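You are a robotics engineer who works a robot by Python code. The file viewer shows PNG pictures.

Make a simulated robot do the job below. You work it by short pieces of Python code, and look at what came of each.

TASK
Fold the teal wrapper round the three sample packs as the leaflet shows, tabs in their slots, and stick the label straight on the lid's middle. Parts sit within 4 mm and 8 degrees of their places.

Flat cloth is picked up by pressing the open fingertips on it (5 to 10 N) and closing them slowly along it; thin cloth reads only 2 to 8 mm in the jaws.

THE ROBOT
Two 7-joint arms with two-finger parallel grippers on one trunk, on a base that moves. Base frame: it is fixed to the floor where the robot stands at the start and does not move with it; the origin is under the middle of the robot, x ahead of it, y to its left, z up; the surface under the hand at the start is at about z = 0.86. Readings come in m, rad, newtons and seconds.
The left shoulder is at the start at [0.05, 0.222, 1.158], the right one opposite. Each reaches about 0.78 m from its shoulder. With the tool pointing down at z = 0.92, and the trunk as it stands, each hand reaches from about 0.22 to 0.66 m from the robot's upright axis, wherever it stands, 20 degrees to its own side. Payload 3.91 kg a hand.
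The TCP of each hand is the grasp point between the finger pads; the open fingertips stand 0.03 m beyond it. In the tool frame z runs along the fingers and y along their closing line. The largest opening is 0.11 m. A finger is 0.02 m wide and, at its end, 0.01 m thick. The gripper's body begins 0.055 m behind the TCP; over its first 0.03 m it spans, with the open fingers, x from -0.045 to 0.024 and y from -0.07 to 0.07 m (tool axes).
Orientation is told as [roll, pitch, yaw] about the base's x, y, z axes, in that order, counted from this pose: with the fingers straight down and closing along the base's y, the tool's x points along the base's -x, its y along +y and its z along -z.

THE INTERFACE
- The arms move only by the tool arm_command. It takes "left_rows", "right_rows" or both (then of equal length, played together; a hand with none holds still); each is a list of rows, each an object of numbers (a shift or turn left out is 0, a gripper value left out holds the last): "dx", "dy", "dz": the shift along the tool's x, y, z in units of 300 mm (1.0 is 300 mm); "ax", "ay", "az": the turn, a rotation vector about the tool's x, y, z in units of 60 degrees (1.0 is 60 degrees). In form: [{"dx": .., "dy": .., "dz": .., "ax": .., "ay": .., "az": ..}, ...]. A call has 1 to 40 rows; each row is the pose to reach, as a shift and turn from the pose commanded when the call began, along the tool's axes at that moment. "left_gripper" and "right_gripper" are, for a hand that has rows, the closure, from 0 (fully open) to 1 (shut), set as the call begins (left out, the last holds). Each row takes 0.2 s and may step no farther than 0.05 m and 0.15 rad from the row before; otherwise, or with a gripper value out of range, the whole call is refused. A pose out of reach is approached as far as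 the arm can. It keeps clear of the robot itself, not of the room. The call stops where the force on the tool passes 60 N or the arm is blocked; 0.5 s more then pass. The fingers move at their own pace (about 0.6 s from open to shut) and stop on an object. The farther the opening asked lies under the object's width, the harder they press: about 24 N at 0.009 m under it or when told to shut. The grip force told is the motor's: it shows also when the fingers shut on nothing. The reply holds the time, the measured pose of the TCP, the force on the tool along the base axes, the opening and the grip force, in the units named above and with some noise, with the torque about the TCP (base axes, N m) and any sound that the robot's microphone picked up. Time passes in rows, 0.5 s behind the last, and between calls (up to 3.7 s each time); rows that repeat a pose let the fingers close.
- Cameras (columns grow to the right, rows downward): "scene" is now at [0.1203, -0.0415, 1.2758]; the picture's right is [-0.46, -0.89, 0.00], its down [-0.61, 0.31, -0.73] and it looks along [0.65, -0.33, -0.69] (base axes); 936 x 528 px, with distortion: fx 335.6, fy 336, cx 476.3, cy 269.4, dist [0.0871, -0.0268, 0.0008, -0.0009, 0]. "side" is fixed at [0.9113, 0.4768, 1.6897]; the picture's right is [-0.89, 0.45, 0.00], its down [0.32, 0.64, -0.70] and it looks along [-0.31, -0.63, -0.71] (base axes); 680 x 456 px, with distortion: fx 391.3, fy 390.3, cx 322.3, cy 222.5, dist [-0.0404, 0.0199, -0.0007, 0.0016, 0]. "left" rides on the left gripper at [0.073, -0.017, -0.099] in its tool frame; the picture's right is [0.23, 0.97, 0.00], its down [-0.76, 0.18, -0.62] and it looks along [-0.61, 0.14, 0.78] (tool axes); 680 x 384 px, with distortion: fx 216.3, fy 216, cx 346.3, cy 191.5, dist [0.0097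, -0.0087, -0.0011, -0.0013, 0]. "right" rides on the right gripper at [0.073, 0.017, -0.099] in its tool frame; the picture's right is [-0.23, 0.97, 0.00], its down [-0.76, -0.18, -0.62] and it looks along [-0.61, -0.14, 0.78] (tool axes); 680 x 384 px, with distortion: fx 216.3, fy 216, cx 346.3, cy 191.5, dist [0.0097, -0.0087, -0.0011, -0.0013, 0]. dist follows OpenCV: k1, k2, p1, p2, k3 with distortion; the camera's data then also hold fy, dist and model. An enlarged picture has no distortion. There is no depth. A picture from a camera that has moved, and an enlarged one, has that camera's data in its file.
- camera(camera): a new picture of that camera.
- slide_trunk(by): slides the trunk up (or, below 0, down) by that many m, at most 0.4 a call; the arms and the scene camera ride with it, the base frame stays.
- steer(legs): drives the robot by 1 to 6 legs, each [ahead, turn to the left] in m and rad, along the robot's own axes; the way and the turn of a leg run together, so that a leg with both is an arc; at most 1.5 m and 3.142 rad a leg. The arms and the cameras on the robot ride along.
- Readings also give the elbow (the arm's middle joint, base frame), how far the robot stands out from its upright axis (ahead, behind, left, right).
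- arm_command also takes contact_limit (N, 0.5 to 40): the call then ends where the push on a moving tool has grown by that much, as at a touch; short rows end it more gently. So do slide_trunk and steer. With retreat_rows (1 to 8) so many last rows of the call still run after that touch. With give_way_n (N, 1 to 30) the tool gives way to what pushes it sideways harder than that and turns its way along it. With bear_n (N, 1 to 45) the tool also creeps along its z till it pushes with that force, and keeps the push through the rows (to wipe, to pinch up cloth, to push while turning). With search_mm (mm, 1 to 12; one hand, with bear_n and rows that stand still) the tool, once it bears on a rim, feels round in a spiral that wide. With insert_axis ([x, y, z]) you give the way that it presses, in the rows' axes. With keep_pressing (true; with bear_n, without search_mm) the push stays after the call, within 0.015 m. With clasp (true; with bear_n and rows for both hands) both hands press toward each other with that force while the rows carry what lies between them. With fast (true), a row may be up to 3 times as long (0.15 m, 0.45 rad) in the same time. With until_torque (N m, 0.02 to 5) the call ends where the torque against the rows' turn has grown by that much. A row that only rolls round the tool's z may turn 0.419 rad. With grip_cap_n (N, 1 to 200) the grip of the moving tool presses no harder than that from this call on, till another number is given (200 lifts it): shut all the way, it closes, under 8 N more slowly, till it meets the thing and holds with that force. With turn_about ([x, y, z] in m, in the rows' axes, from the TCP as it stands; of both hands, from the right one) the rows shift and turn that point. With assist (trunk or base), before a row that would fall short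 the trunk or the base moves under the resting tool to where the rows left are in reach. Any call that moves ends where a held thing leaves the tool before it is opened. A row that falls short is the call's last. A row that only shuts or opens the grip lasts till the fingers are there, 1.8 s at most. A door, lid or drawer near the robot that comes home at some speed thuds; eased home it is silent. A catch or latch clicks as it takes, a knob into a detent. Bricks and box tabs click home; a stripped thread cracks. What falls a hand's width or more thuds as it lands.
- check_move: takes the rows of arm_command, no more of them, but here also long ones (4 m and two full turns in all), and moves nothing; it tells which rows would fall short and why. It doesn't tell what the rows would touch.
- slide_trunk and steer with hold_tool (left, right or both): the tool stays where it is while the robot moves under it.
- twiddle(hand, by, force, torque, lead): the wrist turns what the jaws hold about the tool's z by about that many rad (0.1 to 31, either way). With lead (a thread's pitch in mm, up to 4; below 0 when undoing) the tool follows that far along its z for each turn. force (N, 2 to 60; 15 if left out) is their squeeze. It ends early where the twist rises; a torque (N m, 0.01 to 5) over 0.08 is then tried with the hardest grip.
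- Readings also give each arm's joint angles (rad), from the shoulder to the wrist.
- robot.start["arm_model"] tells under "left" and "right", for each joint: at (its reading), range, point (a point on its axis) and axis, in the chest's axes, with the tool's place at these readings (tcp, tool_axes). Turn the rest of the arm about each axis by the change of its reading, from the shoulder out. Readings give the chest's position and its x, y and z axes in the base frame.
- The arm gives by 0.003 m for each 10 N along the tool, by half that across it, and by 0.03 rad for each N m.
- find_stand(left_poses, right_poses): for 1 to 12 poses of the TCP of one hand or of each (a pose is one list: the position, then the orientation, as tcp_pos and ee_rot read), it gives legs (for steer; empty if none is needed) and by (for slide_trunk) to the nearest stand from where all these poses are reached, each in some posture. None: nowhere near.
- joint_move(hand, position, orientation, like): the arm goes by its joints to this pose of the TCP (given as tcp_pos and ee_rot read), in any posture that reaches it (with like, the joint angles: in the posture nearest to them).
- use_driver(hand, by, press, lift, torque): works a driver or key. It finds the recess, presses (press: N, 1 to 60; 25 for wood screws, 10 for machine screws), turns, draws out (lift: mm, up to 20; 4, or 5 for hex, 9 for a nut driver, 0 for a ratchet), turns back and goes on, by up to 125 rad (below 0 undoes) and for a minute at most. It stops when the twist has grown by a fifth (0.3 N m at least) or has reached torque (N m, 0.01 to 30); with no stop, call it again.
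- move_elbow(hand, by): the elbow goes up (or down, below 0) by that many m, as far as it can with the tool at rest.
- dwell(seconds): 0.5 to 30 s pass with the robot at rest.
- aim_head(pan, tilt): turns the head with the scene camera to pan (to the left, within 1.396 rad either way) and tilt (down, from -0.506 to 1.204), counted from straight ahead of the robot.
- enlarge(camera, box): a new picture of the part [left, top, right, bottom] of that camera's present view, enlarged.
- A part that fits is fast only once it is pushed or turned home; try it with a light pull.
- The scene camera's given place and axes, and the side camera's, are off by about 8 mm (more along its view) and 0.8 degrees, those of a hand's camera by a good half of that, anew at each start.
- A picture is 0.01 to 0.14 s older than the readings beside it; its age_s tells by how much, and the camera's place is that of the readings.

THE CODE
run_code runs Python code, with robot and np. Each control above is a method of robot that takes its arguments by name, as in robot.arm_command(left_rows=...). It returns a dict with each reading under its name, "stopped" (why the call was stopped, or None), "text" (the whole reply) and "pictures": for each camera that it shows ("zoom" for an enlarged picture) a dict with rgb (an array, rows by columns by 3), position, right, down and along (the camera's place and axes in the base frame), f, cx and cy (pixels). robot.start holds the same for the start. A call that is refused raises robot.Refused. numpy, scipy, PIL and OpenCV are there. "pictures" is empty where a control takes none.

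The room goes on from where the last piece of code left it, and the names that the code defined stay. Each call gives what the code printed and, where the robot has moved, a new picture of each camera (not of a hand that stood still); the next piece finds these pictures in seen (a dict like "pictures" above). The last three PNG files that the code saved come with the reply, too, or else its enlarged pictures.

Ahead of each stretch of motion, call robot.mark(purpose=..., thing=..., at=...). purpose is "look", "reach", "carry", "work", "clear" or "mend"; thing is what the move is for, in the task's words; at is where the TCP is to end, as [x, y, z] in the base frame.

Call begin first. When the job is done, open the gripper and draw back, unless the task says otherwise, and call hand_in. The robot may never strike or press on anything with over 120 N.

Request:
begin()

```text
The code runs in /workdir/runs/start0.
clock: 0.0
left_tcp_pos: [0.4025, -0.0341, 1.1384]
left_ee_rot: [-0.002, -0.001, 0.001]
left_wrist_force: [-0.5, -0.6, 1.0]
left_wrist_torque: [0.0, 0.03, -0.01]
left_gripper_width: 0.11
left_gripper_force: 0.0
left_joint angles: [1.929, 0.119, -1.452, 1.436, -1.234, 1.77, -1.766]
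left_elbow: [0.3302, 0.2381, 1.2666]
right_tcp_pos: [0.3365, -0.3969, 1.182]
right_ee_rot: [-0.001, 0.001, 0.002]
right_wrist_force: [-0.2, 0.0, 0.1]
right_wrist_torque: [0.01, -0.01, 0.03]
right_gripper_width: 0.1098
right_gripper_force: 0.0
right_joint angles: [-0.145, 1.95, 0.595, 1.787, -1.087, 1.883, -2.707]
right_elbow: [0.0863, -0.4967, 1.2757]
trunk travel left (down, up): [-0.4, 0.082]
robot x, y, heading: [-0.0009, -0.0009, -0.003]
stands out: [0.447, 0.293, 0.296, 0.563]
chest position: [0.0001, 0.0002, 1.1576]
chest axes: [[1.0, 0.0, 0.0], [0.0, 1.0, 0.0], [0.0, 0.0, 1.0]]
head pan, tilt: [-0.476, 0.756]
at 0 s; pictures: scene, right, left, side
```

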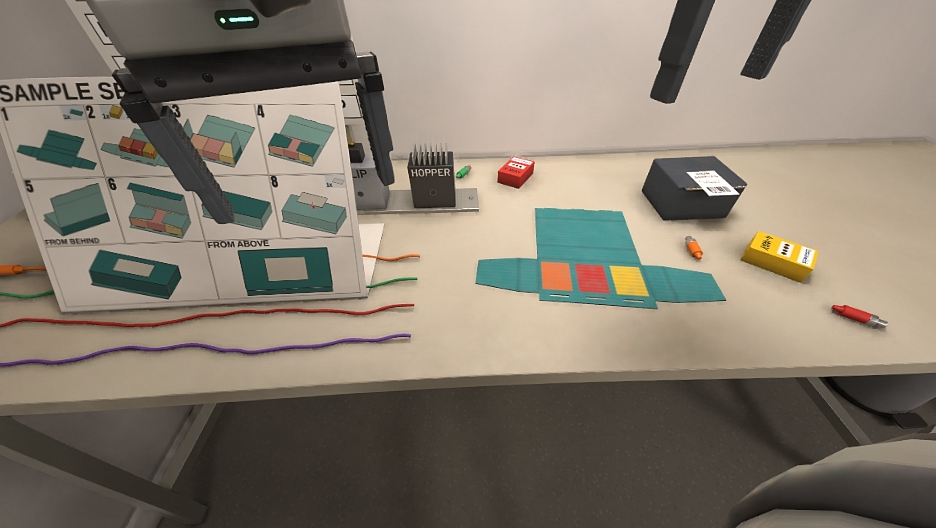

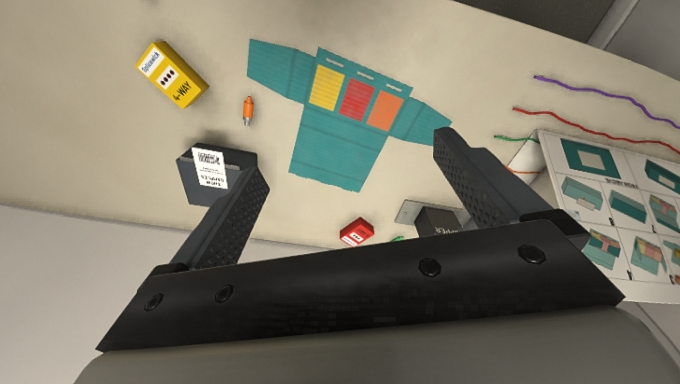

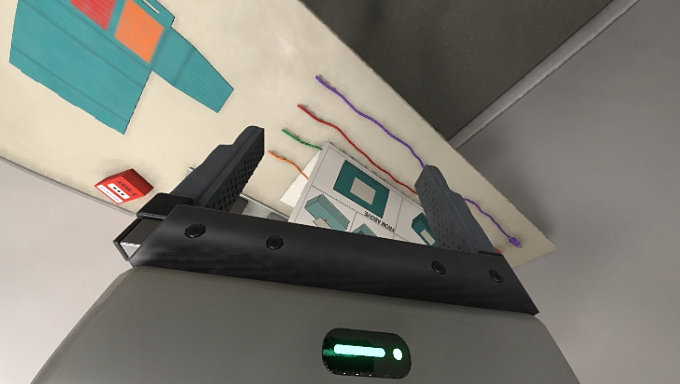

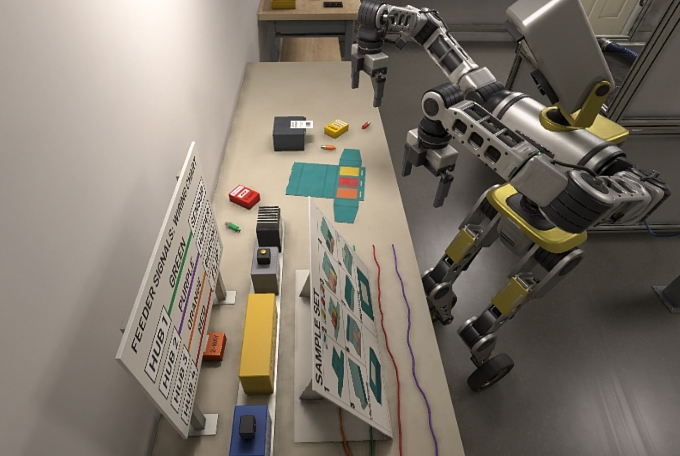

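```python
from PIL import Image
import cv2, os
print(robot.start.keys())
print(robot.start['text'])
print({k:(v if k!='rgb' else v.shape) for k,v in robot.start['pictures']['scene'].items()})
r=robot.enlarge(camera='scene', box=[0,70,190,200])
r=robot.enlarge(camera='scene', box=[170,70,360,200])
r=robot.enlarge(camera='scene', box=[20,170,370,320])
```

```text
dict_keys(['stopped', 'text', 'clock', 'left_tcp_pos', 'left_ee_rot', 'left_wrist_force', 'left_wrist_torque', 'left_gripper_width', 'left_gripper_force', 'left_joint angles', 'left_elbow', 'right_tcp_pos', 'right_ee_rot', 'right_wrist_force', 'right_wrist_torque', 'right_gripper_width', 'right_gripper_force', 'right_joint angles', 'right_elbow', 'trunk travel left (down, up)', 'robot x, y, heading', 'stands out', 'chest position', 'chest axes', 'head pan, tilt', 'pictures', 'arm_model'])
clock: 0.0
left_tcp_pos: [0.4025, -0.0341, 1.1384]
left_ee_rot: [-0.002, -0.001, 0.001]
left_wrist_force: [-0.5, -0.6, 1.0]
left_wrist_torque: [0.0, 0.03, -0.01]
left_gripper_width: 0.11
left_gripper_force: 0.0
left_joint angles: [1.929, 0.119, -1.452, 1.436, -1.234, 1.77, -1.766]
left_elbow: [0.3302, 0.2381, 1.2666]
right_tcp_pos: [0.3365, -0.3969, 1.182]
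right_ee_rot: [-0.001, 0.001, 0.002]
right_wrist_force: [-0.2, 0.0, 0.1]
right_wrist_torque: [0.01, -0.01, 0.03]
right_gripper_width: 0.1098
right_gripper_force: 0.0
right_joint angles: [-0.145, 1.95, 0.595, 1.787, -1.087, 1.883, -2.707]
right_elbow: [0.0863, -0.4967, 1.2757]
trunk travel left (down, up): [-0.4, 0.082]
robot x, y, heading: [-0.0009, -0.0009, -0.003]
stands out: [0.447, 0.293, 0.296, 0.563]
chest position: [0.0001, 0.0002, 1.1576]
chest axes: [[1.0, 0.0, 0.0], [0.0, 1.0, 0.0], [0.0, 0.0, 1.0]]
head pan, tilt: [-0.476, 0.756]
{'position': array([ 0.1203, -0.0415,  1.2758]), 'right': array([-0.4591, -0.8884,  0.    ]), 'down': array([-0.6088,  0.3146, -0.7283]), 'along': array([ 0.647 , -0.3343, -0.6853]), 'f': 335.6, 'cx': 476.3, 'cy': 269.4, 'fy': 336.0, 'dist': array([ 0.0871, -0.0268,  0.0008, -0.0009,  0.    ]), 'model': 'radial', 'age_s': 0.019, 'rgb': (528, 936, 3)}
at 0 s; pictures: 002_zoom.png, 003_zoom.png, 004_zoom.png
```

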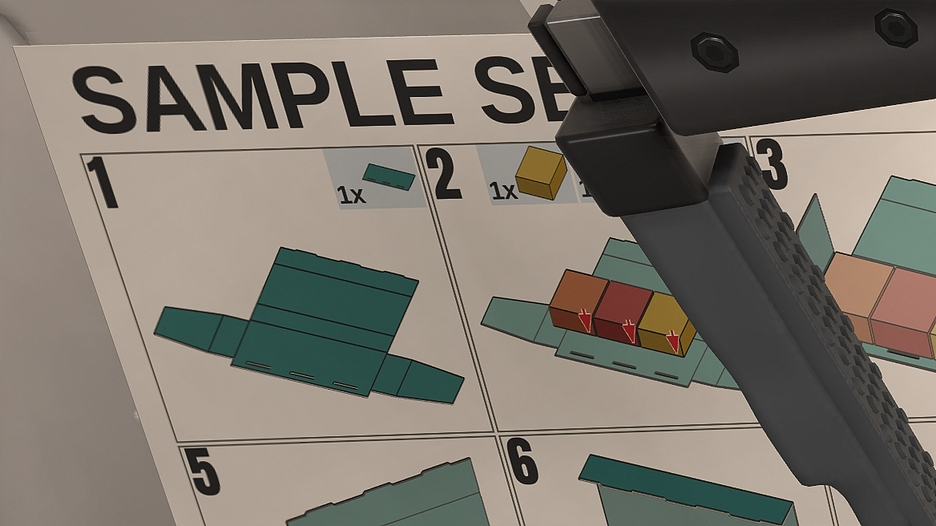

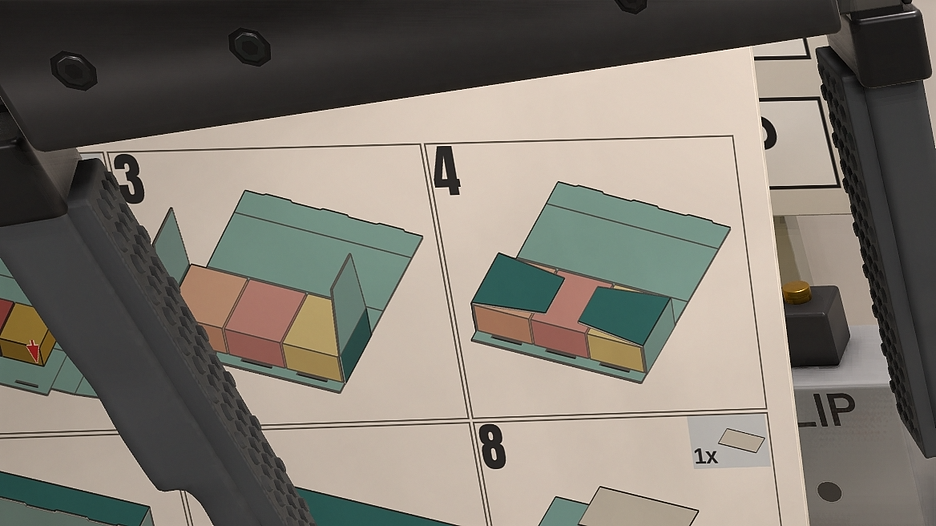

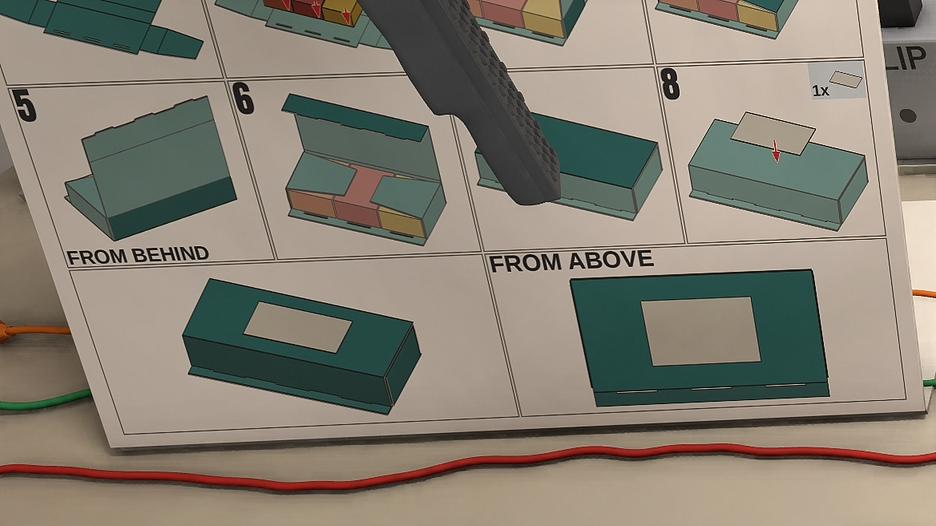

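```python
Z={}
Z['wr']=robot.enlarge(camera='scene', box=[465,180,735,332])['pictures']['zoom']
Z['lab']=robot.enlarge(camera='scene', box=[630,140,830,290])['pictures']['zoom']
Z['side']=robot.enlarge(camera='side', box=[200,90,400,250])['pictures']['zoom']
print({k:(v if k!='rgb' else v.shape) for k,v in Z['wr'].items()})
```

```text
{'position': array([ 0.1203, -0.0415,  1.2758]), 'right': array([-0.4591, -0.8884,  0.    ]), 'down': array([-0.6088,  0.3146, -0.7283]), 'along': array([ 0.647 , -0.3343, -0.6853]), 'f': 1167.8, 'cx': 53.9, 'cy': 308.8, 'age_s': 0.019, 'rgb': (526, 936, 3)}
at 0 s; pictures: 005_zoom.png, 006_zoom.png, 007_zoom.png
```

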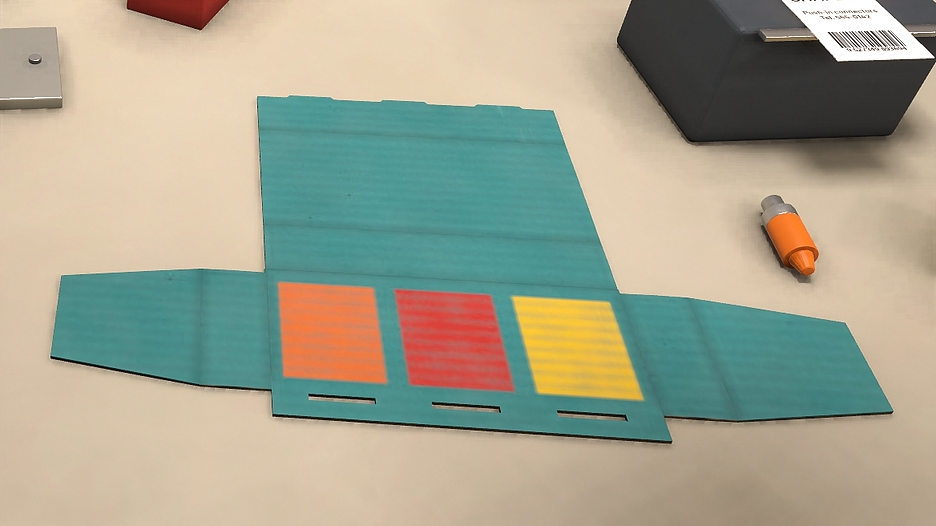

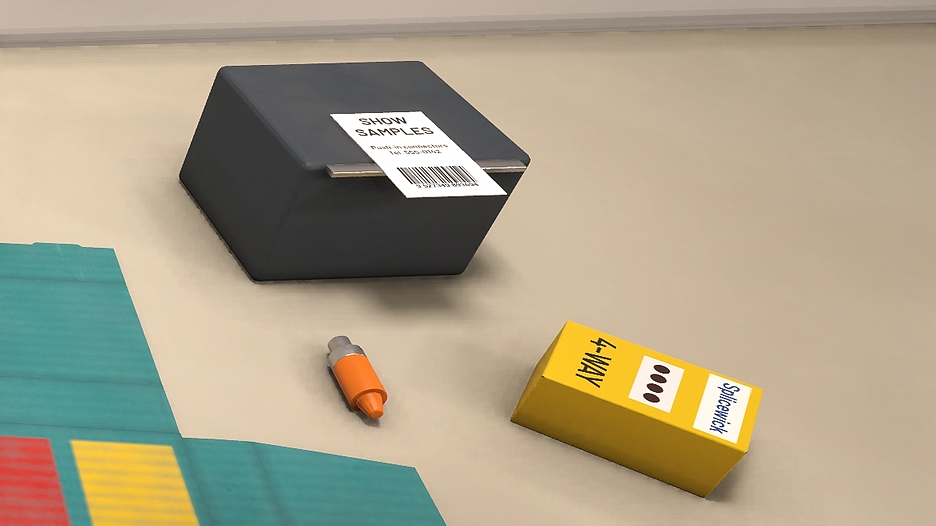

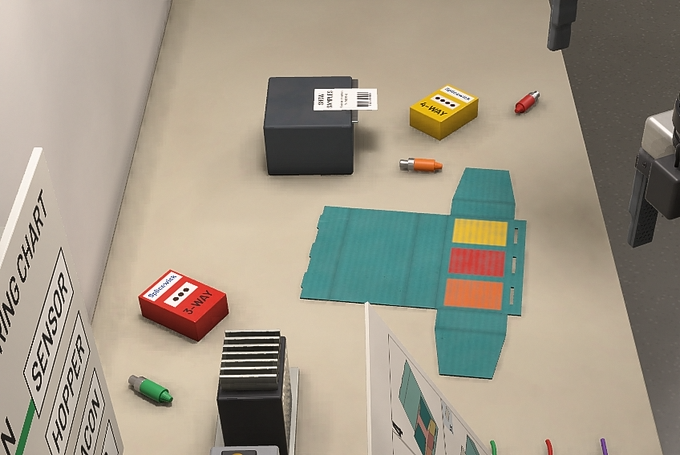

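```python
Z['side2']=robot.enlarge(camera='side', box=[160,250,340,420])['pictures']['zoom']
Z['r1']=robot.enlarge(camera='right', box=[230,20,470,200])['pictures']['zoom']
Z['r2']=robot.enlarge(camera='right', box=[120,30,290,220])['pictures']['zoom']
```

```text
at 0 s; pictures: 008_zoom.png, 009_zoom.png, 010_zoom.png
```

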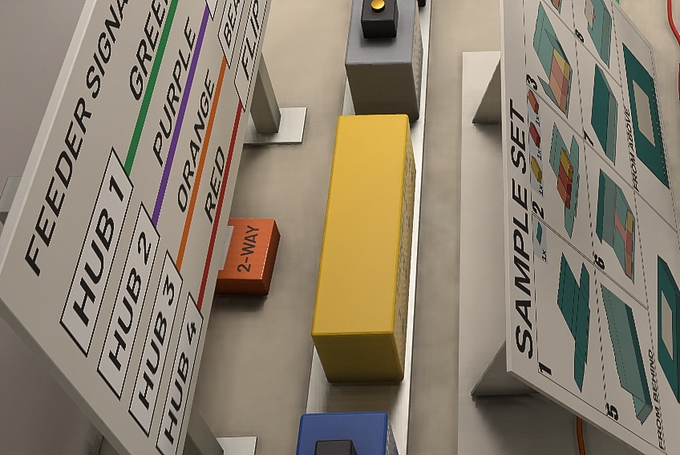

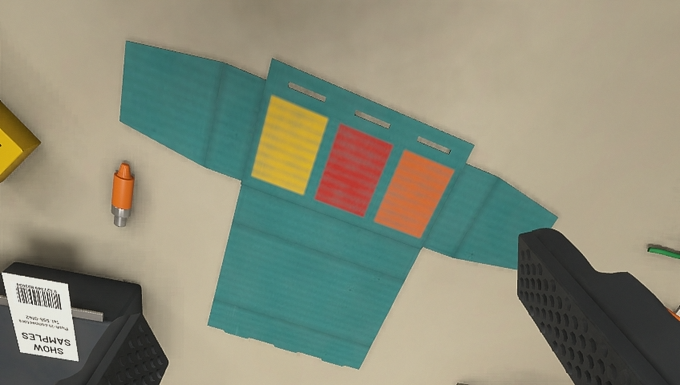

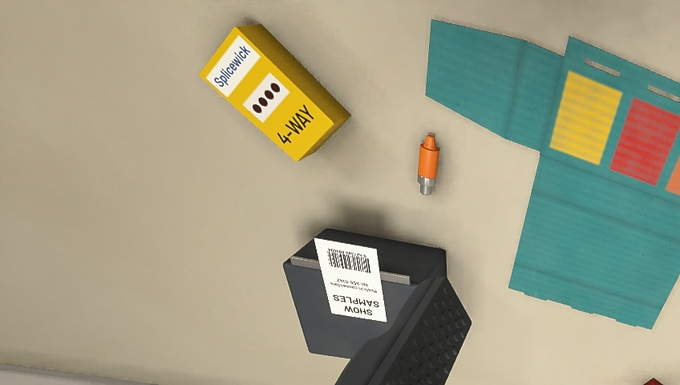

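```python
from scipy.spatial.transform import Rotation as Rot
def ray(P,u,v):
    fx=P['f']; fy=P.get('fy',fx)
    if 'dist' in P and P['dist'] is not None:
        K=np.array([[fx,0,P['cx']],[0,fy,P['cy']],[0,0,1.]])
        x,y=cv2.undistortPoints(np.array([[[u,v]]],float),K,np.array(P['dist'],float))[0,0]
    else:
        x=(u-P['cx'])/fx; y=(v-P['cy'])/fy
    d=x*np.array(P['right'])+y*np.array(P['down'])+np.array(P['along'])
    return np.array(P['position'],float), d/np.linalg.norm(d)
def onz(P,u,v,z):
    o,d=ray(P,u,v); return o+d*(z-o[2])/d[2]
def proj(P,X):
    X=np.atleast_2d(np.array(X,float))-np.array(P['position'])
    c=np.stack([X@P['right'],X@P['down'],X@P['along']],1)
    fx=P['f']; fy=P.get('fy',fx)
    K=np.array([[fx,0,P['cx']],[0,fy,P['cy']],[0,0,1.]])
    D=np.array(P['dist'],float) if 'dist' in P else np.zeros(5)
    return cv2.projectPoints(c.reshape(-1,1,3),np.zeros(3),np.zeros(3),K,D)[0].reshape(-1,2)
def tri(*obs):
    A=np.zeros((3,3));b=np.zeros(3);rs=[]
    for P,u,v in obs:
        o,d=ray(P,u,v);M=np.eye(3)-np.outer(d,d);A+=M;b+=M@o;rs.append((o,M))
    X=np.linalg.solve(A,b)
    return X,[round(float(np.linalg.norm(M@(X-o))),4) for o,M in rs]
np.set_printoptions(precision=4,suppress=True,linewidth=160)
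S0=robot.start['pictures']
pts={'frontL':((273,415),(474,145),(522,316)),'frontR':((671,441),(273,58),(528,221)),
'lidL':((258,97),(359,368),(300,298)),'lidR':((554,111),(208,324),(325,206)),
'flapRf':((892,412),(126,41),(509,171)),'flapRb':((846,323),(120,121),(466,168)),
'flapLf':((51,357),(558,217),(493,378))}
for k,(a,b,c) in pts.items():
    print(k,tri((Z['wr'],*a),(Z['r1'],*b),(Z['side'],*c)), onz(Z['wr'],*a,0.862),onz(Z['r1'],*b,0.862),onz(Z['side'],*c,0.862))
print('orange',[onz(Z['side2'],u,v,0.885) for u,v in [(230,218),(275,220),(264,279),(218,278)]])
print('red',[onz(Z['side'],u,v,0.885) for u,v in [(139,297),(170,269),(227,294),(196,323)]])
print('yellow',[onz(Z['side'],u,v,0.885) for u,v in [(409,108),(446,84),(479,97),(442,122)]])
print(robot.start['arm_model'])
```

```text
frontL (array([ 0.3873, -0.2856,  0.8673]), [0.0113, 0.0028, 0.0099]) [ 0.3986 -0.3016  0.862 ] [ 0.386  -0.2837  0.862 ] [ 0.3878 -0.277   0.862 ]
frontR (array([ 0.2918, -0.4294,  0.8707]), [0.0124, 0.0026, 0.0116]) [ 0.3011 -0.4555  0.862 ] [ 0.2899 -0.4296  0.862 ] [ 0.2928 -0.4219  0.862 ]
lidL (array([ 0.5974, -0.4216,  0.8722]), [0.0139, 0.0043, 0.0117]) [ 0.6268 -0.4504  0.862 ] [ 0.6    -0.4228  0.862 ] [ 0.597  -0.4153  0.862 ]
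lidR (array([ 0.5016, -0.5657,  0.8741]), [0.0148, 0.0044, 0.0128]) [ 0.5279 -0.6071  0.862 ] [ 0.5035 -0.5701  0.862 ] [ 0.5025 -0.5606  0.862 ]
flapRf (array([ 0.2582, -0.5302,  0.8715]), [0.0128, 0.0029, 0.0121]) [ 0.2659 -0.5626  0.862 ] [ 0.2553 -0.5327  0.862 ] [ 0.2604 -0.523   0.862 ]
flapRb (array([ 0.3048, -0.5602,  0.8728]), [0.0137, 0.0031, 0.0128]) [ 0.3159 -0.5977  0.862 ] [ 0.3029 -0.5638  0.862 ] [ 0.3067 -0.5536  0.862 ]
flapLf (array([ 0.4661, -0.2132,  0.8684]), [0.0102, 0.003, 0.0085]) [ 0.4807 -0.2261  0.862 ] [ 0.4659 -0.2105  0.862 ] [ 0.4647 -0.2075  0.862 ]
orange [array([ 0.948 , -0.0335,  0.885 ]), array([ 0.9139, -0.0143,  0.885 ]), array([0.9374, 0.0334, 0.885 ]), array([0.971 , 0.0156, 0.885 ])]
red [array([ 0.7637, -0.4714,  0.885 ]), array([ 0.7182, -0.5021,  0.885 ]), array([ 0.6753, -0.4328,  0.885 ]), array([ 0.7214, -0.4031,  0.885 ])]
yellow [array([ 0.3251, -0.6811,  0.885 ]), array([ 0.2517, -0.7129,  0.885 ]), array([ 0.2273, -0.6632,  0.885 ]), array([ 0.3014, -0.6311,  0.885 ])]
{'left': {'at': [1.92807, 0.11833, -1.45142, 1.43623, -1.23412, 1.76889, -1.76627], 'range': [[-1.15192, 2.96706], [-0.40143, 2.56563], [-2.56563, 2.56563], [0.03491, 2.51327], [-2.86234, 2.86234], [-2.00713, 2.00713], [-3.00197, 3.00197]], 'point': [[0.05, 0.1578, 0.0], [0.05, 0.2222, 0.0], [0.1331, 0.2328, 0.031], [0.3282, 0.2377, 0.1064], [0.3642, 0.1541, 0.1311], [0.4019, -0.0341, 0.1699], [0.4019, -0.0342, 0.1149]], 'axis': [[0.0, -1.0, 0.0], [-0.3497, 0.0, 0.9369], [-0.9303, -0.1181, -0.3472], [0.3604, -0.1183, -0.9253], [-0.1925, 0.9611, -0.1979], [0.9805, 0.1963, -0.0002], [0.0, 0.0011, 1.0]], 'slides': [False, False, False, False, False, False, False], 'tcp': [0.4019, -0.0344, -0.0201], 'tool_axes': [[-1.0, -0.0022, 0.0], [-0.0022, 1.0, -0.0011],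 [0.0, -0.0011, -1.0]]}, 'right': {'at': [-0.14521, 1.94936, 0.59463, 1.78739, -1.08769, 1.88373, -2.70683], 'range': [[-1.15192, 2.96706], [-0.40143, 2.56563], [-2.56563, 2.56563], [0.03491, 2.51327], [-2.86234, 2.86234], [-2.00713, 2.00713], [-3.00197, 3.00197]], 'point': [[0.05, -0.1578, 0.0], [0.05, -0.2222, 0.0], [0.0548, -0.3052, 0.0326], [0.0838, -0.4946, 0.1167], [0.1682, -0.4748, 0.1539], [0.3371, -0.3961, 0.2141], [0.3371, -0.3962, 0.1591]], 'axis': [[0.0, -1.0, 0.0], [-0.9895, 0.0, 0.1447], [0.0535, -0.9292, 0.3657], [-0.4428, 0.3062, 0.8427], [0.8626, 0.4019, 0.3073], [-0.4223, 0.9064, 0.0], [-0.0005, -0.0003, -1.0]], 'slides': [False, False, False, False, False, False, False], 'tcp': [0.337, -0.3962, 0.0241], 'tool_axes': [[-1.0, -0.0012, 0.0005], [-0.0012, 1.0, -0.0003], [-0.0005, -0.0003, -1.0]]}}
at 0 s; pictures: none, as the robot has not moved
```

```python
sd=S0['side']
for n,(u,v) in {'tbl back far':(248,62),'tbl front far':(357,62),'tbl front near':(464,455),'tbl back near':(153,440),'front mid':(400,205)}.items():
    print(n,onz(sd,u,v,0.86))
Z['s3']=robot.enlarge(camera='side', box=[100,130,340,456])['pictures']['zoom']
Z['s4']=robot.enlarge(camera='side', box=[170,280,290,400])['pictures']['zoom']
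Z['s5']=robot.enlarge(camera='side', box=[280,180,460,456])['pictures']['zoom']
```

```text
tbl back far [ 0.3744 -1.4379  0.86  ]
tbl front far [-0.1158 -1.189   0.86  ]
tbl front near [0.5843 0.421  0.86  ]
tbl back near [1.1074 0.1321 0.86  ]
front mid [ 0.2967 -0.2123  0.86  ]
at 0 s; pictures: 011_zoom.png, 012_zoom.png, 013_zoom.png
```

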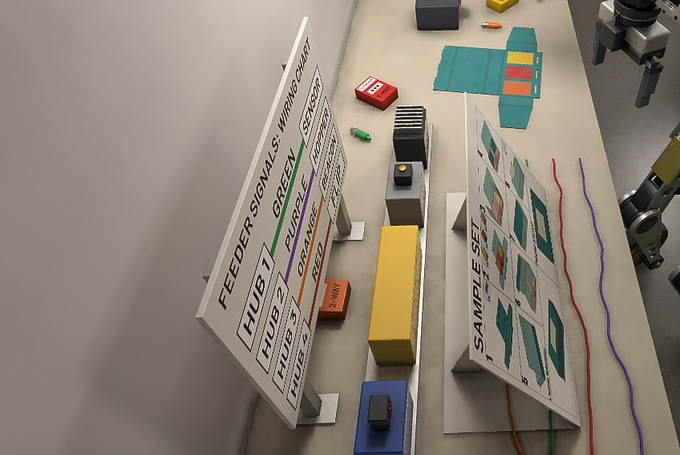

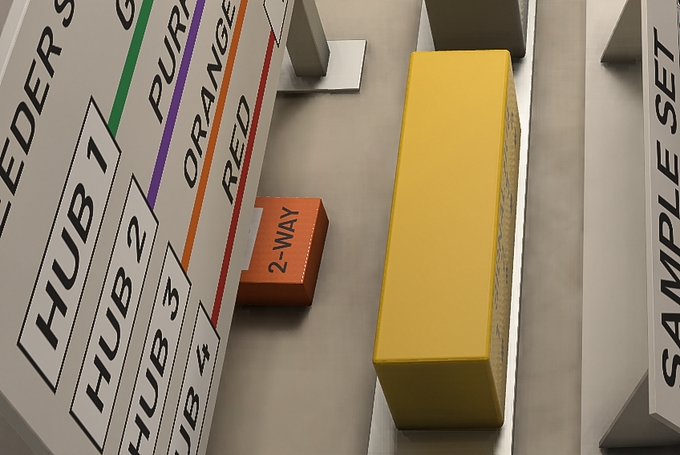

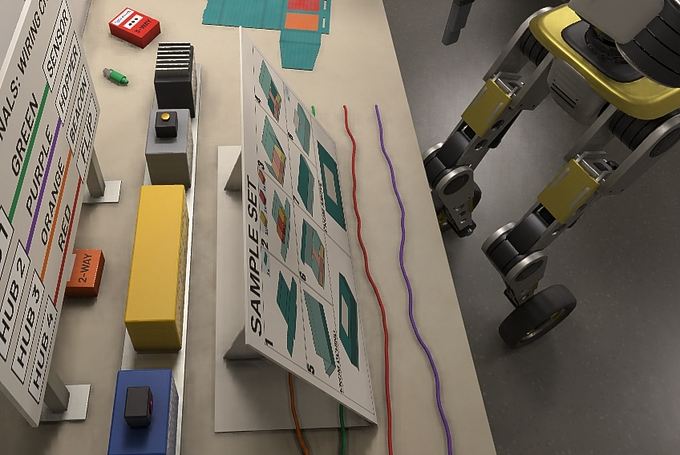

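```python
Z['s6']=robot.enlarge(camera='side', box=[160,380,280,456])['pictures']['zoom']
Z['s7']=robot.enlarge(camera='side', box=[190,225,304,320])['pictures']['zoom']
Z['c1']=robot.enlarge(camera='scene', box=[320,80,550,230])['pictures']['zoom']
```

```text
at 0 s; pictures: 014_zoom.png, 015_zoom.png, 016_zoom.png
```

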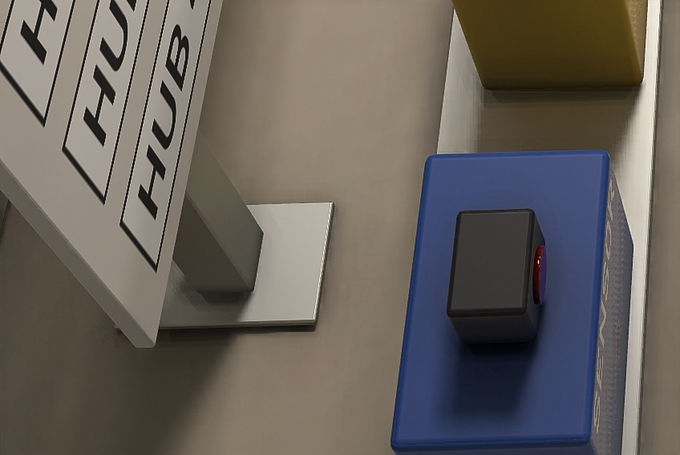

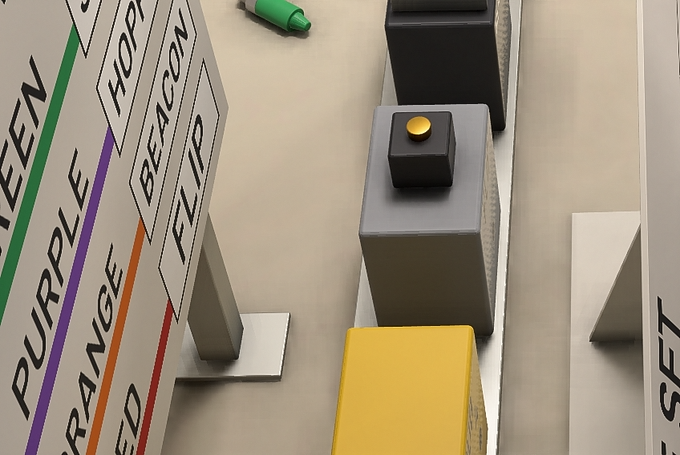

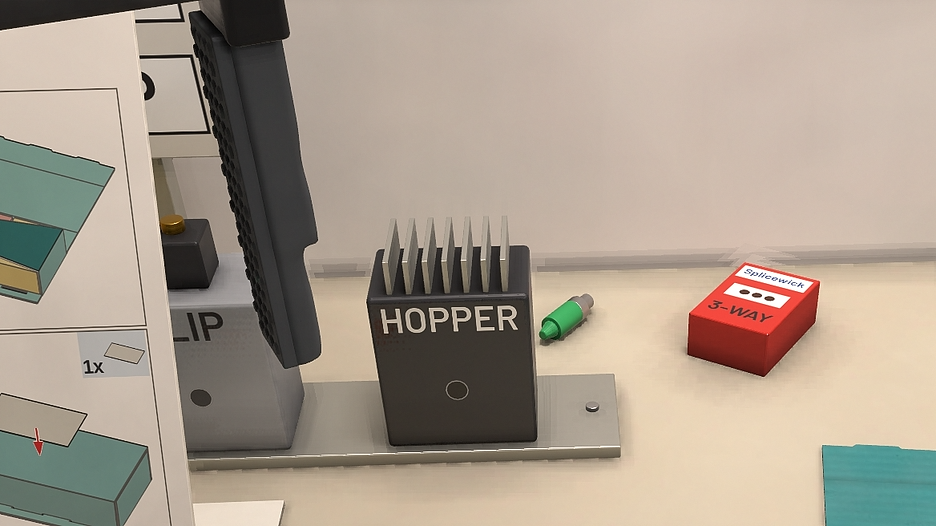

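```python
def unitv(a): return np.array(a,float)/np.linalg.norm(a)
# table direction from chart foot plates
p1=onz(Z['s6'],333,203,0.865);p2=onz(Z['s6'],315,321,0.865);p3=onz(Z['s7'],290,313,0.865);p4=onz(Z['s7'],280,376,0.865)
print(p1,p2,p3,p4)
d=unitv(p2-p3); TH=np.arctan2(-d[0],d[1]); print(np.degrees(TH))
U=np.array([np.cos(TH),np.sin(TH),0]);V=np.array([-np.sin(TH),np.cos(TH),0]);ZZ=np.array([0,0,1.])
def T(X): return np.array([X@U,X@V,X[2]])
def onu(P,u,v,uu):
    o,d=ray(P,u,v); return o+d*(uu-o@U)/(d@U)
def onv(P,u,v,vv):
    o,d=ray(P,u,v); return o+d*(vv-o@V)/(d@V)
for n,p in dict(p1=p1,p2=p2,p3=p3,p4=p4).items(): print(n,T(p))
print('post near',T(onz(Z['s6'],253,292,0.865)),T(onz(Z['s6'],263,233,0.865)),T(onz(Z['s6'],197,292,0.865)))
print('post far',T(onz(Z['s7'],238,359,0.865)),T(onz(Z['s7'],243,327,0.865)),T(onz(Z['s7'],201,359,0.865)))
for uu in (0.87,0.88,0.89,0.9):
    print(uu,'chart bl',T(onu(Z['s6'],155,346,uu)),'br',T(onu(Z['s7'],228,107,uu)),'tl',T(onu(Z['s3'],203,318,uu)),'tr',T(onu(Z['s3'],309,18,uu)))
print('pack bottom front near',T(onz(Z['s4'],312,305,0.86)),'far',T(onz(Z['s4'],329,222,0.86)))
for zz in(0.885,0.89,0.895):print('pack top',T(onz(Z['s4'],303,284,zz)),T(onz(Z['s4'],321,198,zz)),T(onz(Z['s4'],240,283,zz)))
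b=onz(Z['s4'],398,429,0.868);c=onz(Z['s4'],502,427,0.868);print('ybox bottom',T(b),T(c))
t=onv(Z['s4'],373,360,b@V);print('ybox top',T(t),T(onz(Z['s4'],490,358,t[2])),T(onz(Z['s4'],412,52,t[2])))
b=onz(Z['s7'],492,337,0.868);print('gbox',T(b),T(onv(Z['s7'],482,232,b@V)),T(onv(Z['s7'],419,128,b@V-0.04)))
b=onz(Z['s5'],377,424,0.862);print('leaf bl',T(b),'tl',T(onv(Z['s5'],245,345,b@V)));t=onv(Z['s5'],245,345,b@V)
print('leaf tr',T(onz(Z['s5'],240,27,t[2])))
print('table front',[T(onz(sd,*p,0.86)) for p in [(357,62),(464,455)]],'back',[T(onz(sd,*p,0.86)) for p in [(248,62),(153,440)]])
```

```text
[0.9784 0.1427 0.865 ] [0.9947 0.1776 0.865 ] [ 0.8523 -0.1283  0.865 ] [ 0.869  -0.0931  0.865 ]
-24.954324609829367
p1 [0.8269 0.5421 0.865 ]
p2 [0.8269 0.5807 0.865 ]
p3 [0.8269 0.2432 0.865 ]
p4 [0.8271 0.2822 0.865 ]
post near [0.8501 0.5708 0.865 ] [0.8501 0.5516 0.865 ] [0.8697 0.5703 0.865 ]
post far [0.8503 0.2713 0.865 ] [0.8506 0.2514 0.865 ] [0.8696 0.2707 0.865 ]
0.87 chart bl [0.87   0.5966 0.8993] br [0.87   0.1296 0.9021] tl [0.87   0.5956 1.229 ] tr [0.87   0.1226 1.2284]
0.88 chart bl [0.88   0.5876 0.8671] br [0.88   0.1016 0.8699] tl [0.88   0.5866 1.2102] tr [0.88   0.0942 1.2096]
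0.89 chart bl [0.89   0.5786 0.8348] br [0.89   0.0735 0.8377] tl [0.89   0.5776 1.1914] tr [0.89   0.0659 1.1908]
0.9 chart bl [0.9    0.5696 0.8025] br [0.9    0.0454 0.8056] tl [0.9    0.5685 1.1725] tr [0.9    0.0375 1.1719]
pack bottom front near [0.8365 0.4276 0.86  ] far [0.8342 0.3744 0.86  ]
pack top [0.8373 0.4265 0.885 ] [0.835  0.3717 0.885 ] [0.874  0.4248 0.885 ]
pack top [0.836  0.4289 0.89  ] [0.8337 0.3745 0.89  ] [0.8725 0.4273 0.89  ]
pack top [0.8347 0.4313 0.895 ] [0.8324 0.3773 0.895 ] [0.8709 0.4297 0.895 ]
ybox bottom [0.7761 0.5041 0.868 ] [0.7186 0.5047 0.868 ]
ybox top [0.7758 0.5041 0.9592] [0.7165 0.5048 0.9592] [0.7755 0.3182 0.9592]
gbox [0.7184 0.2634 0.868 ] [0.7161 0.2634 0.9586] [0.7465 0.2234 0.9909]
leaf bl [0.4828 0.5941 0.862 ] tl [0.6338 0.5941 1.1112]
leaf tr [0.6366 0.1672 1.1112]
table front [array([ 0.3966, -1.1268,  0.86  ]), array([0.3522, 0.6282, 0.86  ])] back [array([ 0.9461, -1.1457,  0.86  ]), array([0.9483, 0.587 , 0.86  ])]
at 0 s; pictures: none, as the robot has not moved
```

```python
Z['g1']=robot.enlarge(camera='side', box=[360,105,510,215])['pictures']['zoom']
Z['g2']=robot.enlarge(camera='side', box=[305,0,460,110])['pictures']['zoom']
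Z['g3']=robot.enlarge(camera='scene', box=[50,0,450,230])['pictures']['zoom']
```

```text
at 0 s; pictures: 017_zoom.png, 018_zoom.png, 019_zoom.png
```

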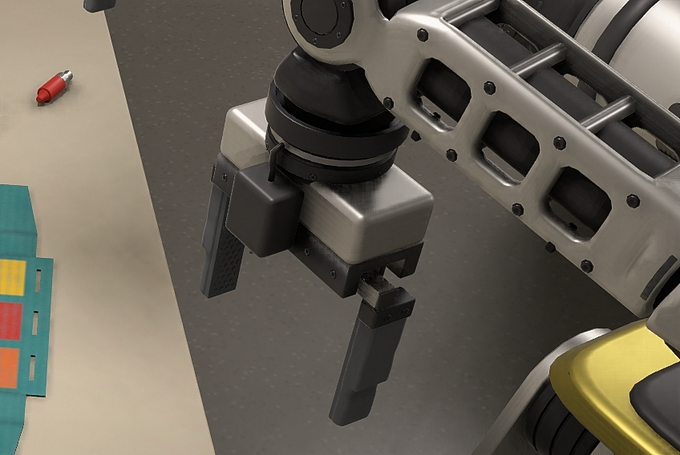

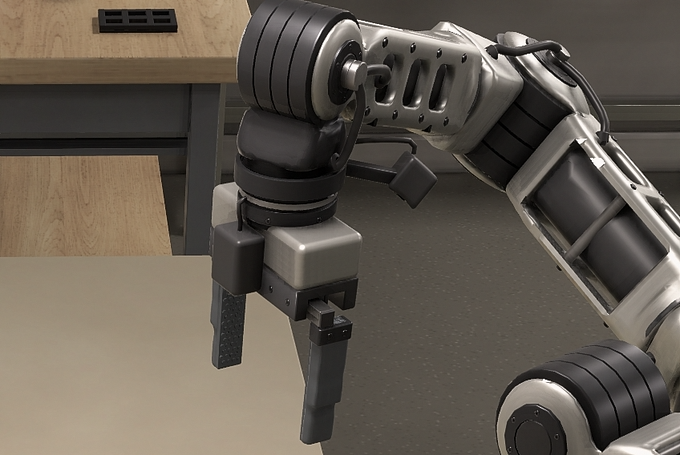

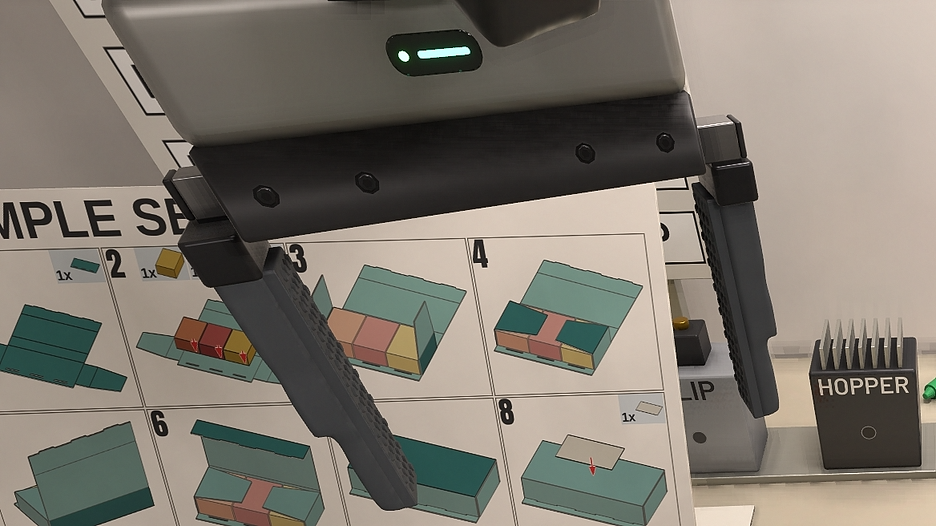

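```python
R0=np.diag([-1.,1.,-1.])
def Rtool(rpy): return Rot.from_euler('xyz',rpy).as_matrix()@R0
def rpy_of(R): return Rot.from_matrix(R@R0.T).as_euler('xyz')
def boxedges(lo,hi):
    c=np.array([[x,y,z] for x in(lo[0],hi[0]) for y in(lo[1],hi[1]) for z in(lo[2],hi[2])])
    return [(c[i],c[j]) for i in range(8) for j in range(i+1,8) if bin(i^j).count('1')==1]
def draw(P,segs,name,scale=2,col=(0,255,0),shift=(0,0)):
    im=cv2.resize(np.ascontiguousarray(P['rgb']),None,fx=scale,fy=scale,interpolation=cv2.INTER_CUBIC)
    for a,b in segs:
        q=(proj(P,np.linspace(a,b,8))+np.array(shift)+0.5)*scale-0.5
        cv2.polylines(im,[np.round(q*16).astype(np.int32)],False,col,1,cv2.LINE_AA,4)
    Image.fromarray(im).save(name)
def handsegs(p,R,boxes):
    return [(p+R@a,p+R@b) for lo,hi in boxes for a,b in boxedges(lo,hi)]
HB=[((-.01,.055,-.055),(.01,.065,.03)),((-.01,-.065,-.055),(.01,-.055,.03)),((-.022,-.055,-.075),(.022,.055,-.055)),((-.024,-.058,-.11),(.024,.058,-.075)),((-.045,-.018,-.11),(-.024,.018,-.07)),((.06,0.004,-.122),(.09,.03,-.095))]
st=robot.start
for h,k in (('left','g1'),('right','g2')):
    p=np.array(st[h+'_tcp_pos']);R=Rtool(st[h+'_ee_rot'])
    draw(Z[k],handsegs(p,R,HB),k+'.png')
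```

```text
at 0 s; pictures: g1.png, g2.png
```

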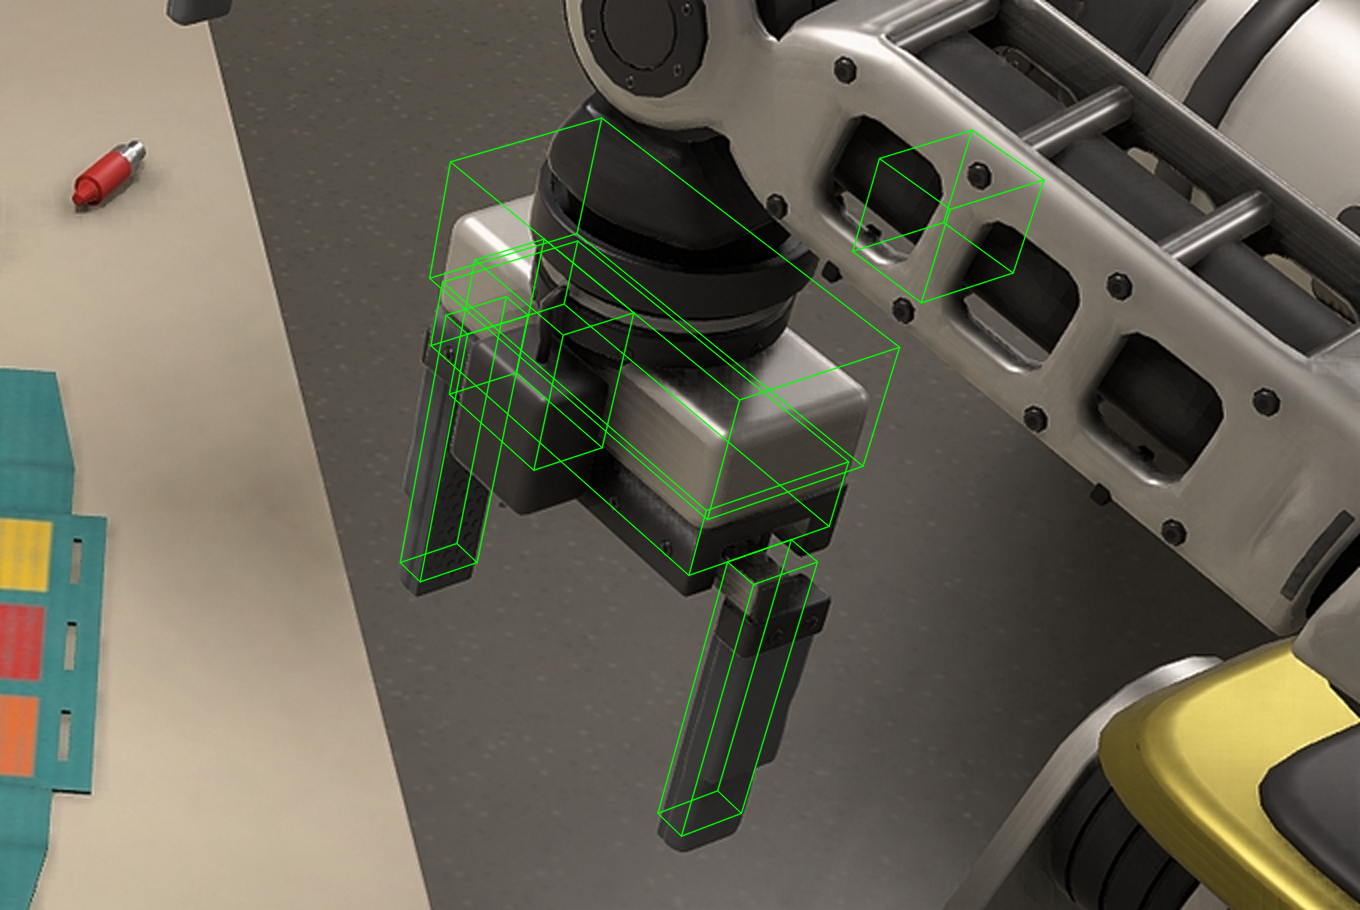

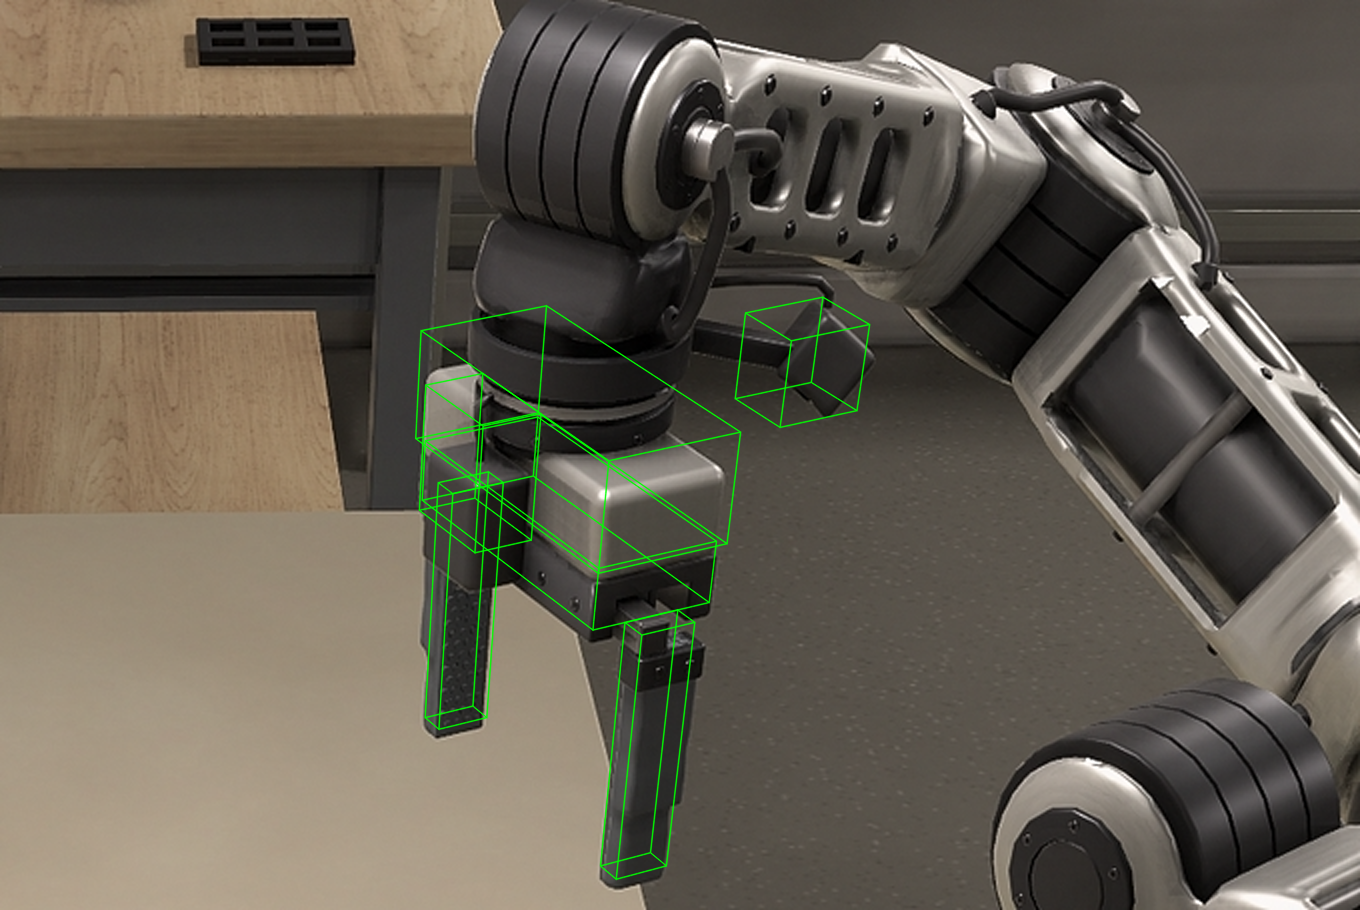

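```python
from scipy.optimize import minimize, least_squares
RT=np.stack([U,V,ZZ],1)  # table->base
def boxpts(lo,hi,st=0.005):
    ax=[np.linspace(lo[i],hi[i],max(2,int(np.ceil((hi[i]-lo[i])/st))+1)) for i in range(3)]
    g=np.stack(np.meshgrid(*ax,indexing='ij'),-1).reshape(-1,3)
    m=np.zeros(len(g),bool)
    for i in range(3): m|=np.isclose(g[:,i],lo[i])|np.isclose(g[:,i],hi[i])
    return g[m]
def cylpts(r,z0,z1,st=0.005):
    a=np.linspace(0,2*np.pi,48,endpoint=False);zs=np.arange(z0,z1+1e-6,st)
    return np.array([[r*np.cos(t),r*np.sin(t),z] for t in a for z in zs])
def campts(hand):
    s=-1 if hand=='left' else 1
    r=np.array([-0.23*s,0.97,0]);d=np.array([-0.76,-0.18*s,-0.62]);a=np.array([-0.61,-0.14*s,0.78])
    M=np.stack([r,d,a],1)
    return boxpts((-.013,-.013,-.026),(.013,.013,0.001),0.004)@M.T+np.array([0.073,0.017*s,-0.099])
BODY=np.vstack([boxpts((-.023,-.056,-.075),(.023,.056,-.055)),boxpts((-.024,-.058,-.103),(.024,.058,-.075)),boxpts((-.045,-.019,-.098),(-.024,.019,-.058)),cylpts(.034,-.115,-.103),cylpts(.039,-.16,-.115)])
FING=np.vstack([boxpts((-.01,0,.0),(.01,.010,.03),0.004),boxpts((-.011,0,-.055),(.011,.015,0.005),0.004)])
def fingpts(w): 
    a=FING+[0,w/2,0]; return np.vstack([a,a*[1,-1,1]])
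def sdbox(P,lo,hi):
    q=np.maximum(np.array(lo)-P,P-np.array(hi))
    return np.linalg.norm(np.maximum(q,0),axis=1)+np.minimum(q.max(1),0)
OB={'chart':((.844,.203,.983),(.86,.62,1.278)),'post1':((.85,.251,.86),(.87,.271,1.26)),'post2':((.85,.551,.86),(.87,.571,1.26)),
'rail':((.708,-.02,.8),(.785,.8,.868)),'ybox':((.717,.318,.86),(.776,.504,.959)),'gbox':((.717,.18,.86),(.776,.263,.959)),'gbtn':((.733,.205,.86),(.762,.24,.995)),
'bbox':((.717,.55,.86),(.776,.65,.959)),'bbtn':((.733,.58,.86),(.762,.62,.995)),'hop':((.717,.05,.86),(.776,.14,.995))}
def clear(P,det=False):
    d={k:sdbox(P,*b).min() for k,b in OB.items()}
    return d if det else min(d.values())
CAM={h:campts(h) for h in('left','right')}
def Rtab(tilt,yaw=0,roll=0):  # tilt>0: fingers point to +u ; in table axes
    return (Rot.from_euler('x',roll)*Rot.from_euler('y',-tilt)*Rot.from_euler('z',yaw)).as_matrix()@R0
for hand in('left',):
  for tilt in (15,18,21,24,27,30):
    for zc in (0.872,0.878,0.883):
        R=Rtab(np.radians(tilt));best=None
        P0=np.vstack([BODY,CAM[hand],fingpts(0.07)])@R.T
        c=R@np.array([-.01,0,.03])
        out=[]
        for uf in (0.840,0.844,0.848,0.852):
            p=np.array([uf,0.40,zc])-c
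            d=clear(P0+p,True); out.append((uf,round(d['chart']*1e3,1),round(d['ybox']*1e3,1)))
        print(tilt,zc,out)
```

```text
15 0.872 [(0.84, np.float64(-1.9), np.float64(4.4)), (0.844, np.float64(-4.6), np.float64(4.4)), (0.848, np.float64(-7.3), np.float64(4.4)), (0.852, np.float64(-7.3), np.float64(4.4))]
15 0.878 [(0.84, np.float64(-3.1), np.float64(7.9)), (0.844, np.float64(-5.9), np.float64(10.4)), (0.848, np.float64(-7.4), np.float64(10.4)), (0.852, np.float64(-7.5), np.float64(10.4))]
15 0.883 [(0.84, np.float64(-3.7), np.float64(9.1)), (0.844, np.float64(-7.1), np.float64(13.1)), (0.848, np.float64(-7.4), np.float64(15.4)), (0.852, np.float64(-7.5), np.float64(15.4))]
18 0.872 [(0.84, np.float64(3.4), np.float64(-0.3)), (0.844, np.float64(0.1), np.float64(-1.4)), (0.848, np.float64(-2.5), np.float64(-2.2)), (0.852, np.float64(-6.4), np.float64(-2.2))]
18 0.878 [(0.84, np.float64(1.4), np.float64(3.3)), (0.844, np.float64(-1.5), np.float64(3.9)), (0.848, np.float64(-3.9), np.float64(3.8)), (0.852, np.float64(-7.9), np.float64(3.8))]
18 0.883 [(0.84, np.float64(0.7), np.float64(4.8)), (0.844, np.float64(-3.0), np.float64(8.4)), (0.848, np.float64(-5.5), np.float64(8.8)), (0.852, np.float64(-7.9), np.float64(8.8))]
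21 0.872 [(0.84, np.float64(8.6), np.float64(-2.6)), (0.844, np.float64(4.8), np.float64(-2.4)), (0.848, np.float64(2.0), np.float64(-4.6)), (0.852, np.float64(-2.0), np.float64(-7.1))]
21 0.878 [(0.84, np.float64(6.5), np.float64(-0.9)), (0.844, np.float64(2.6), np.float64(-0.6)), (0.848, np.float64(0.2), np.float64(-1.7)), (0.852, np.float64(-3.7), np.float64(-3.0))]
21 0.883 [(0.84, np.float64(4.7), np.float64(0.9)), (0.844, np.float64(0.9), np.float64(3.3)), (0.848, np.float64(-1.6), np.float64(2.3)), (0.852, np.float64(-4.0), np.float64(2.0))]
24 0.872 [(0.84, np.float64(13.9), np.float64(-6.8)), (0.844, np.float64(10.3), np.float64(-4.9)), (0.848, np.float64(6.5), np.float64(-4.1)), (0.852, np.float64(3.3), np.float64(-7.1))]
24 0.878 [(0.84, np.float64(11.4), np.float64(-4.8)), (0.844, np.float64(8.0), np.float64(-2.8)), (0.848, np.float64(4.1), np.float64(-2.2)), (0.852, np.float64(1.2), np.float64(-4.6))]
24 0.883 [(0.84, np.float64(9.5), np.float64(-2.8)), (0.844, np.float64(5.9), np.float64(-0.8)), (0.848, np.float64(2.0), np.float64(-0.6)), (0.852, np.float64(-0.1), np.float64(-3.0))]
27 0.872 [(0.84, np.float64(19.0), np.float64(-10.8)), (0.844, np.float64(15.4), np.float64(-8.9)), (0.848, np.float64(12.0), np.float64(-6.0)), (0.852, np.float64(8.3), np.float64(-6.8))]
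27 0.878 [(0.84, np.float64(16.3), np.float64(-8.5)), (0.844, np.float64(12.7), np.float64(-6.8)), (0.848, np.float64(9.4), np.float64(-2.9)), (0.852, np.float64(5.6), np.float64(-4.5))]
27 0.883 [(0.84, np.float64(14.0), np.float64(-6.3)), (0.844, np.float64(10.5), np.float64(-4.5)), (0.848, np.float64(7.1), np.float64(-1.9)), (0.852, np.float64(3.3), np.float64(-3.1))]
30 0.872 [(0.84, np.float64(24.0), np.float64(-14.6)), (0.844, np.float64(20.6), np.float64(-13.1)), (0.848, np.float64(17.0), np.float64(-9.9)), (0.852, np.float64(13.7), np.float64(-8.3))]
30 0.878 [(0.84, np.float64(21.0), np.float64(-12.1)), (0.844, np.float64(17.6), np.float64(-10.6)), (0.848, np.float64(14.0), np.float64(-7.1)), (0.852, np.float64(10.7), np.float64(-5.9))]
30 0.883 [(0.84, np.float64(18.8), np.float64(-10.2)), (0.844, np.float64(15.1), np.float64(-8.1)), (0.848, np.float64(11.6), np.float64(-5.9)), (0.852, np.float64(8.4), np.float64(-2.8))]
at 0 s; pictures: none, as the robot has not moved
```

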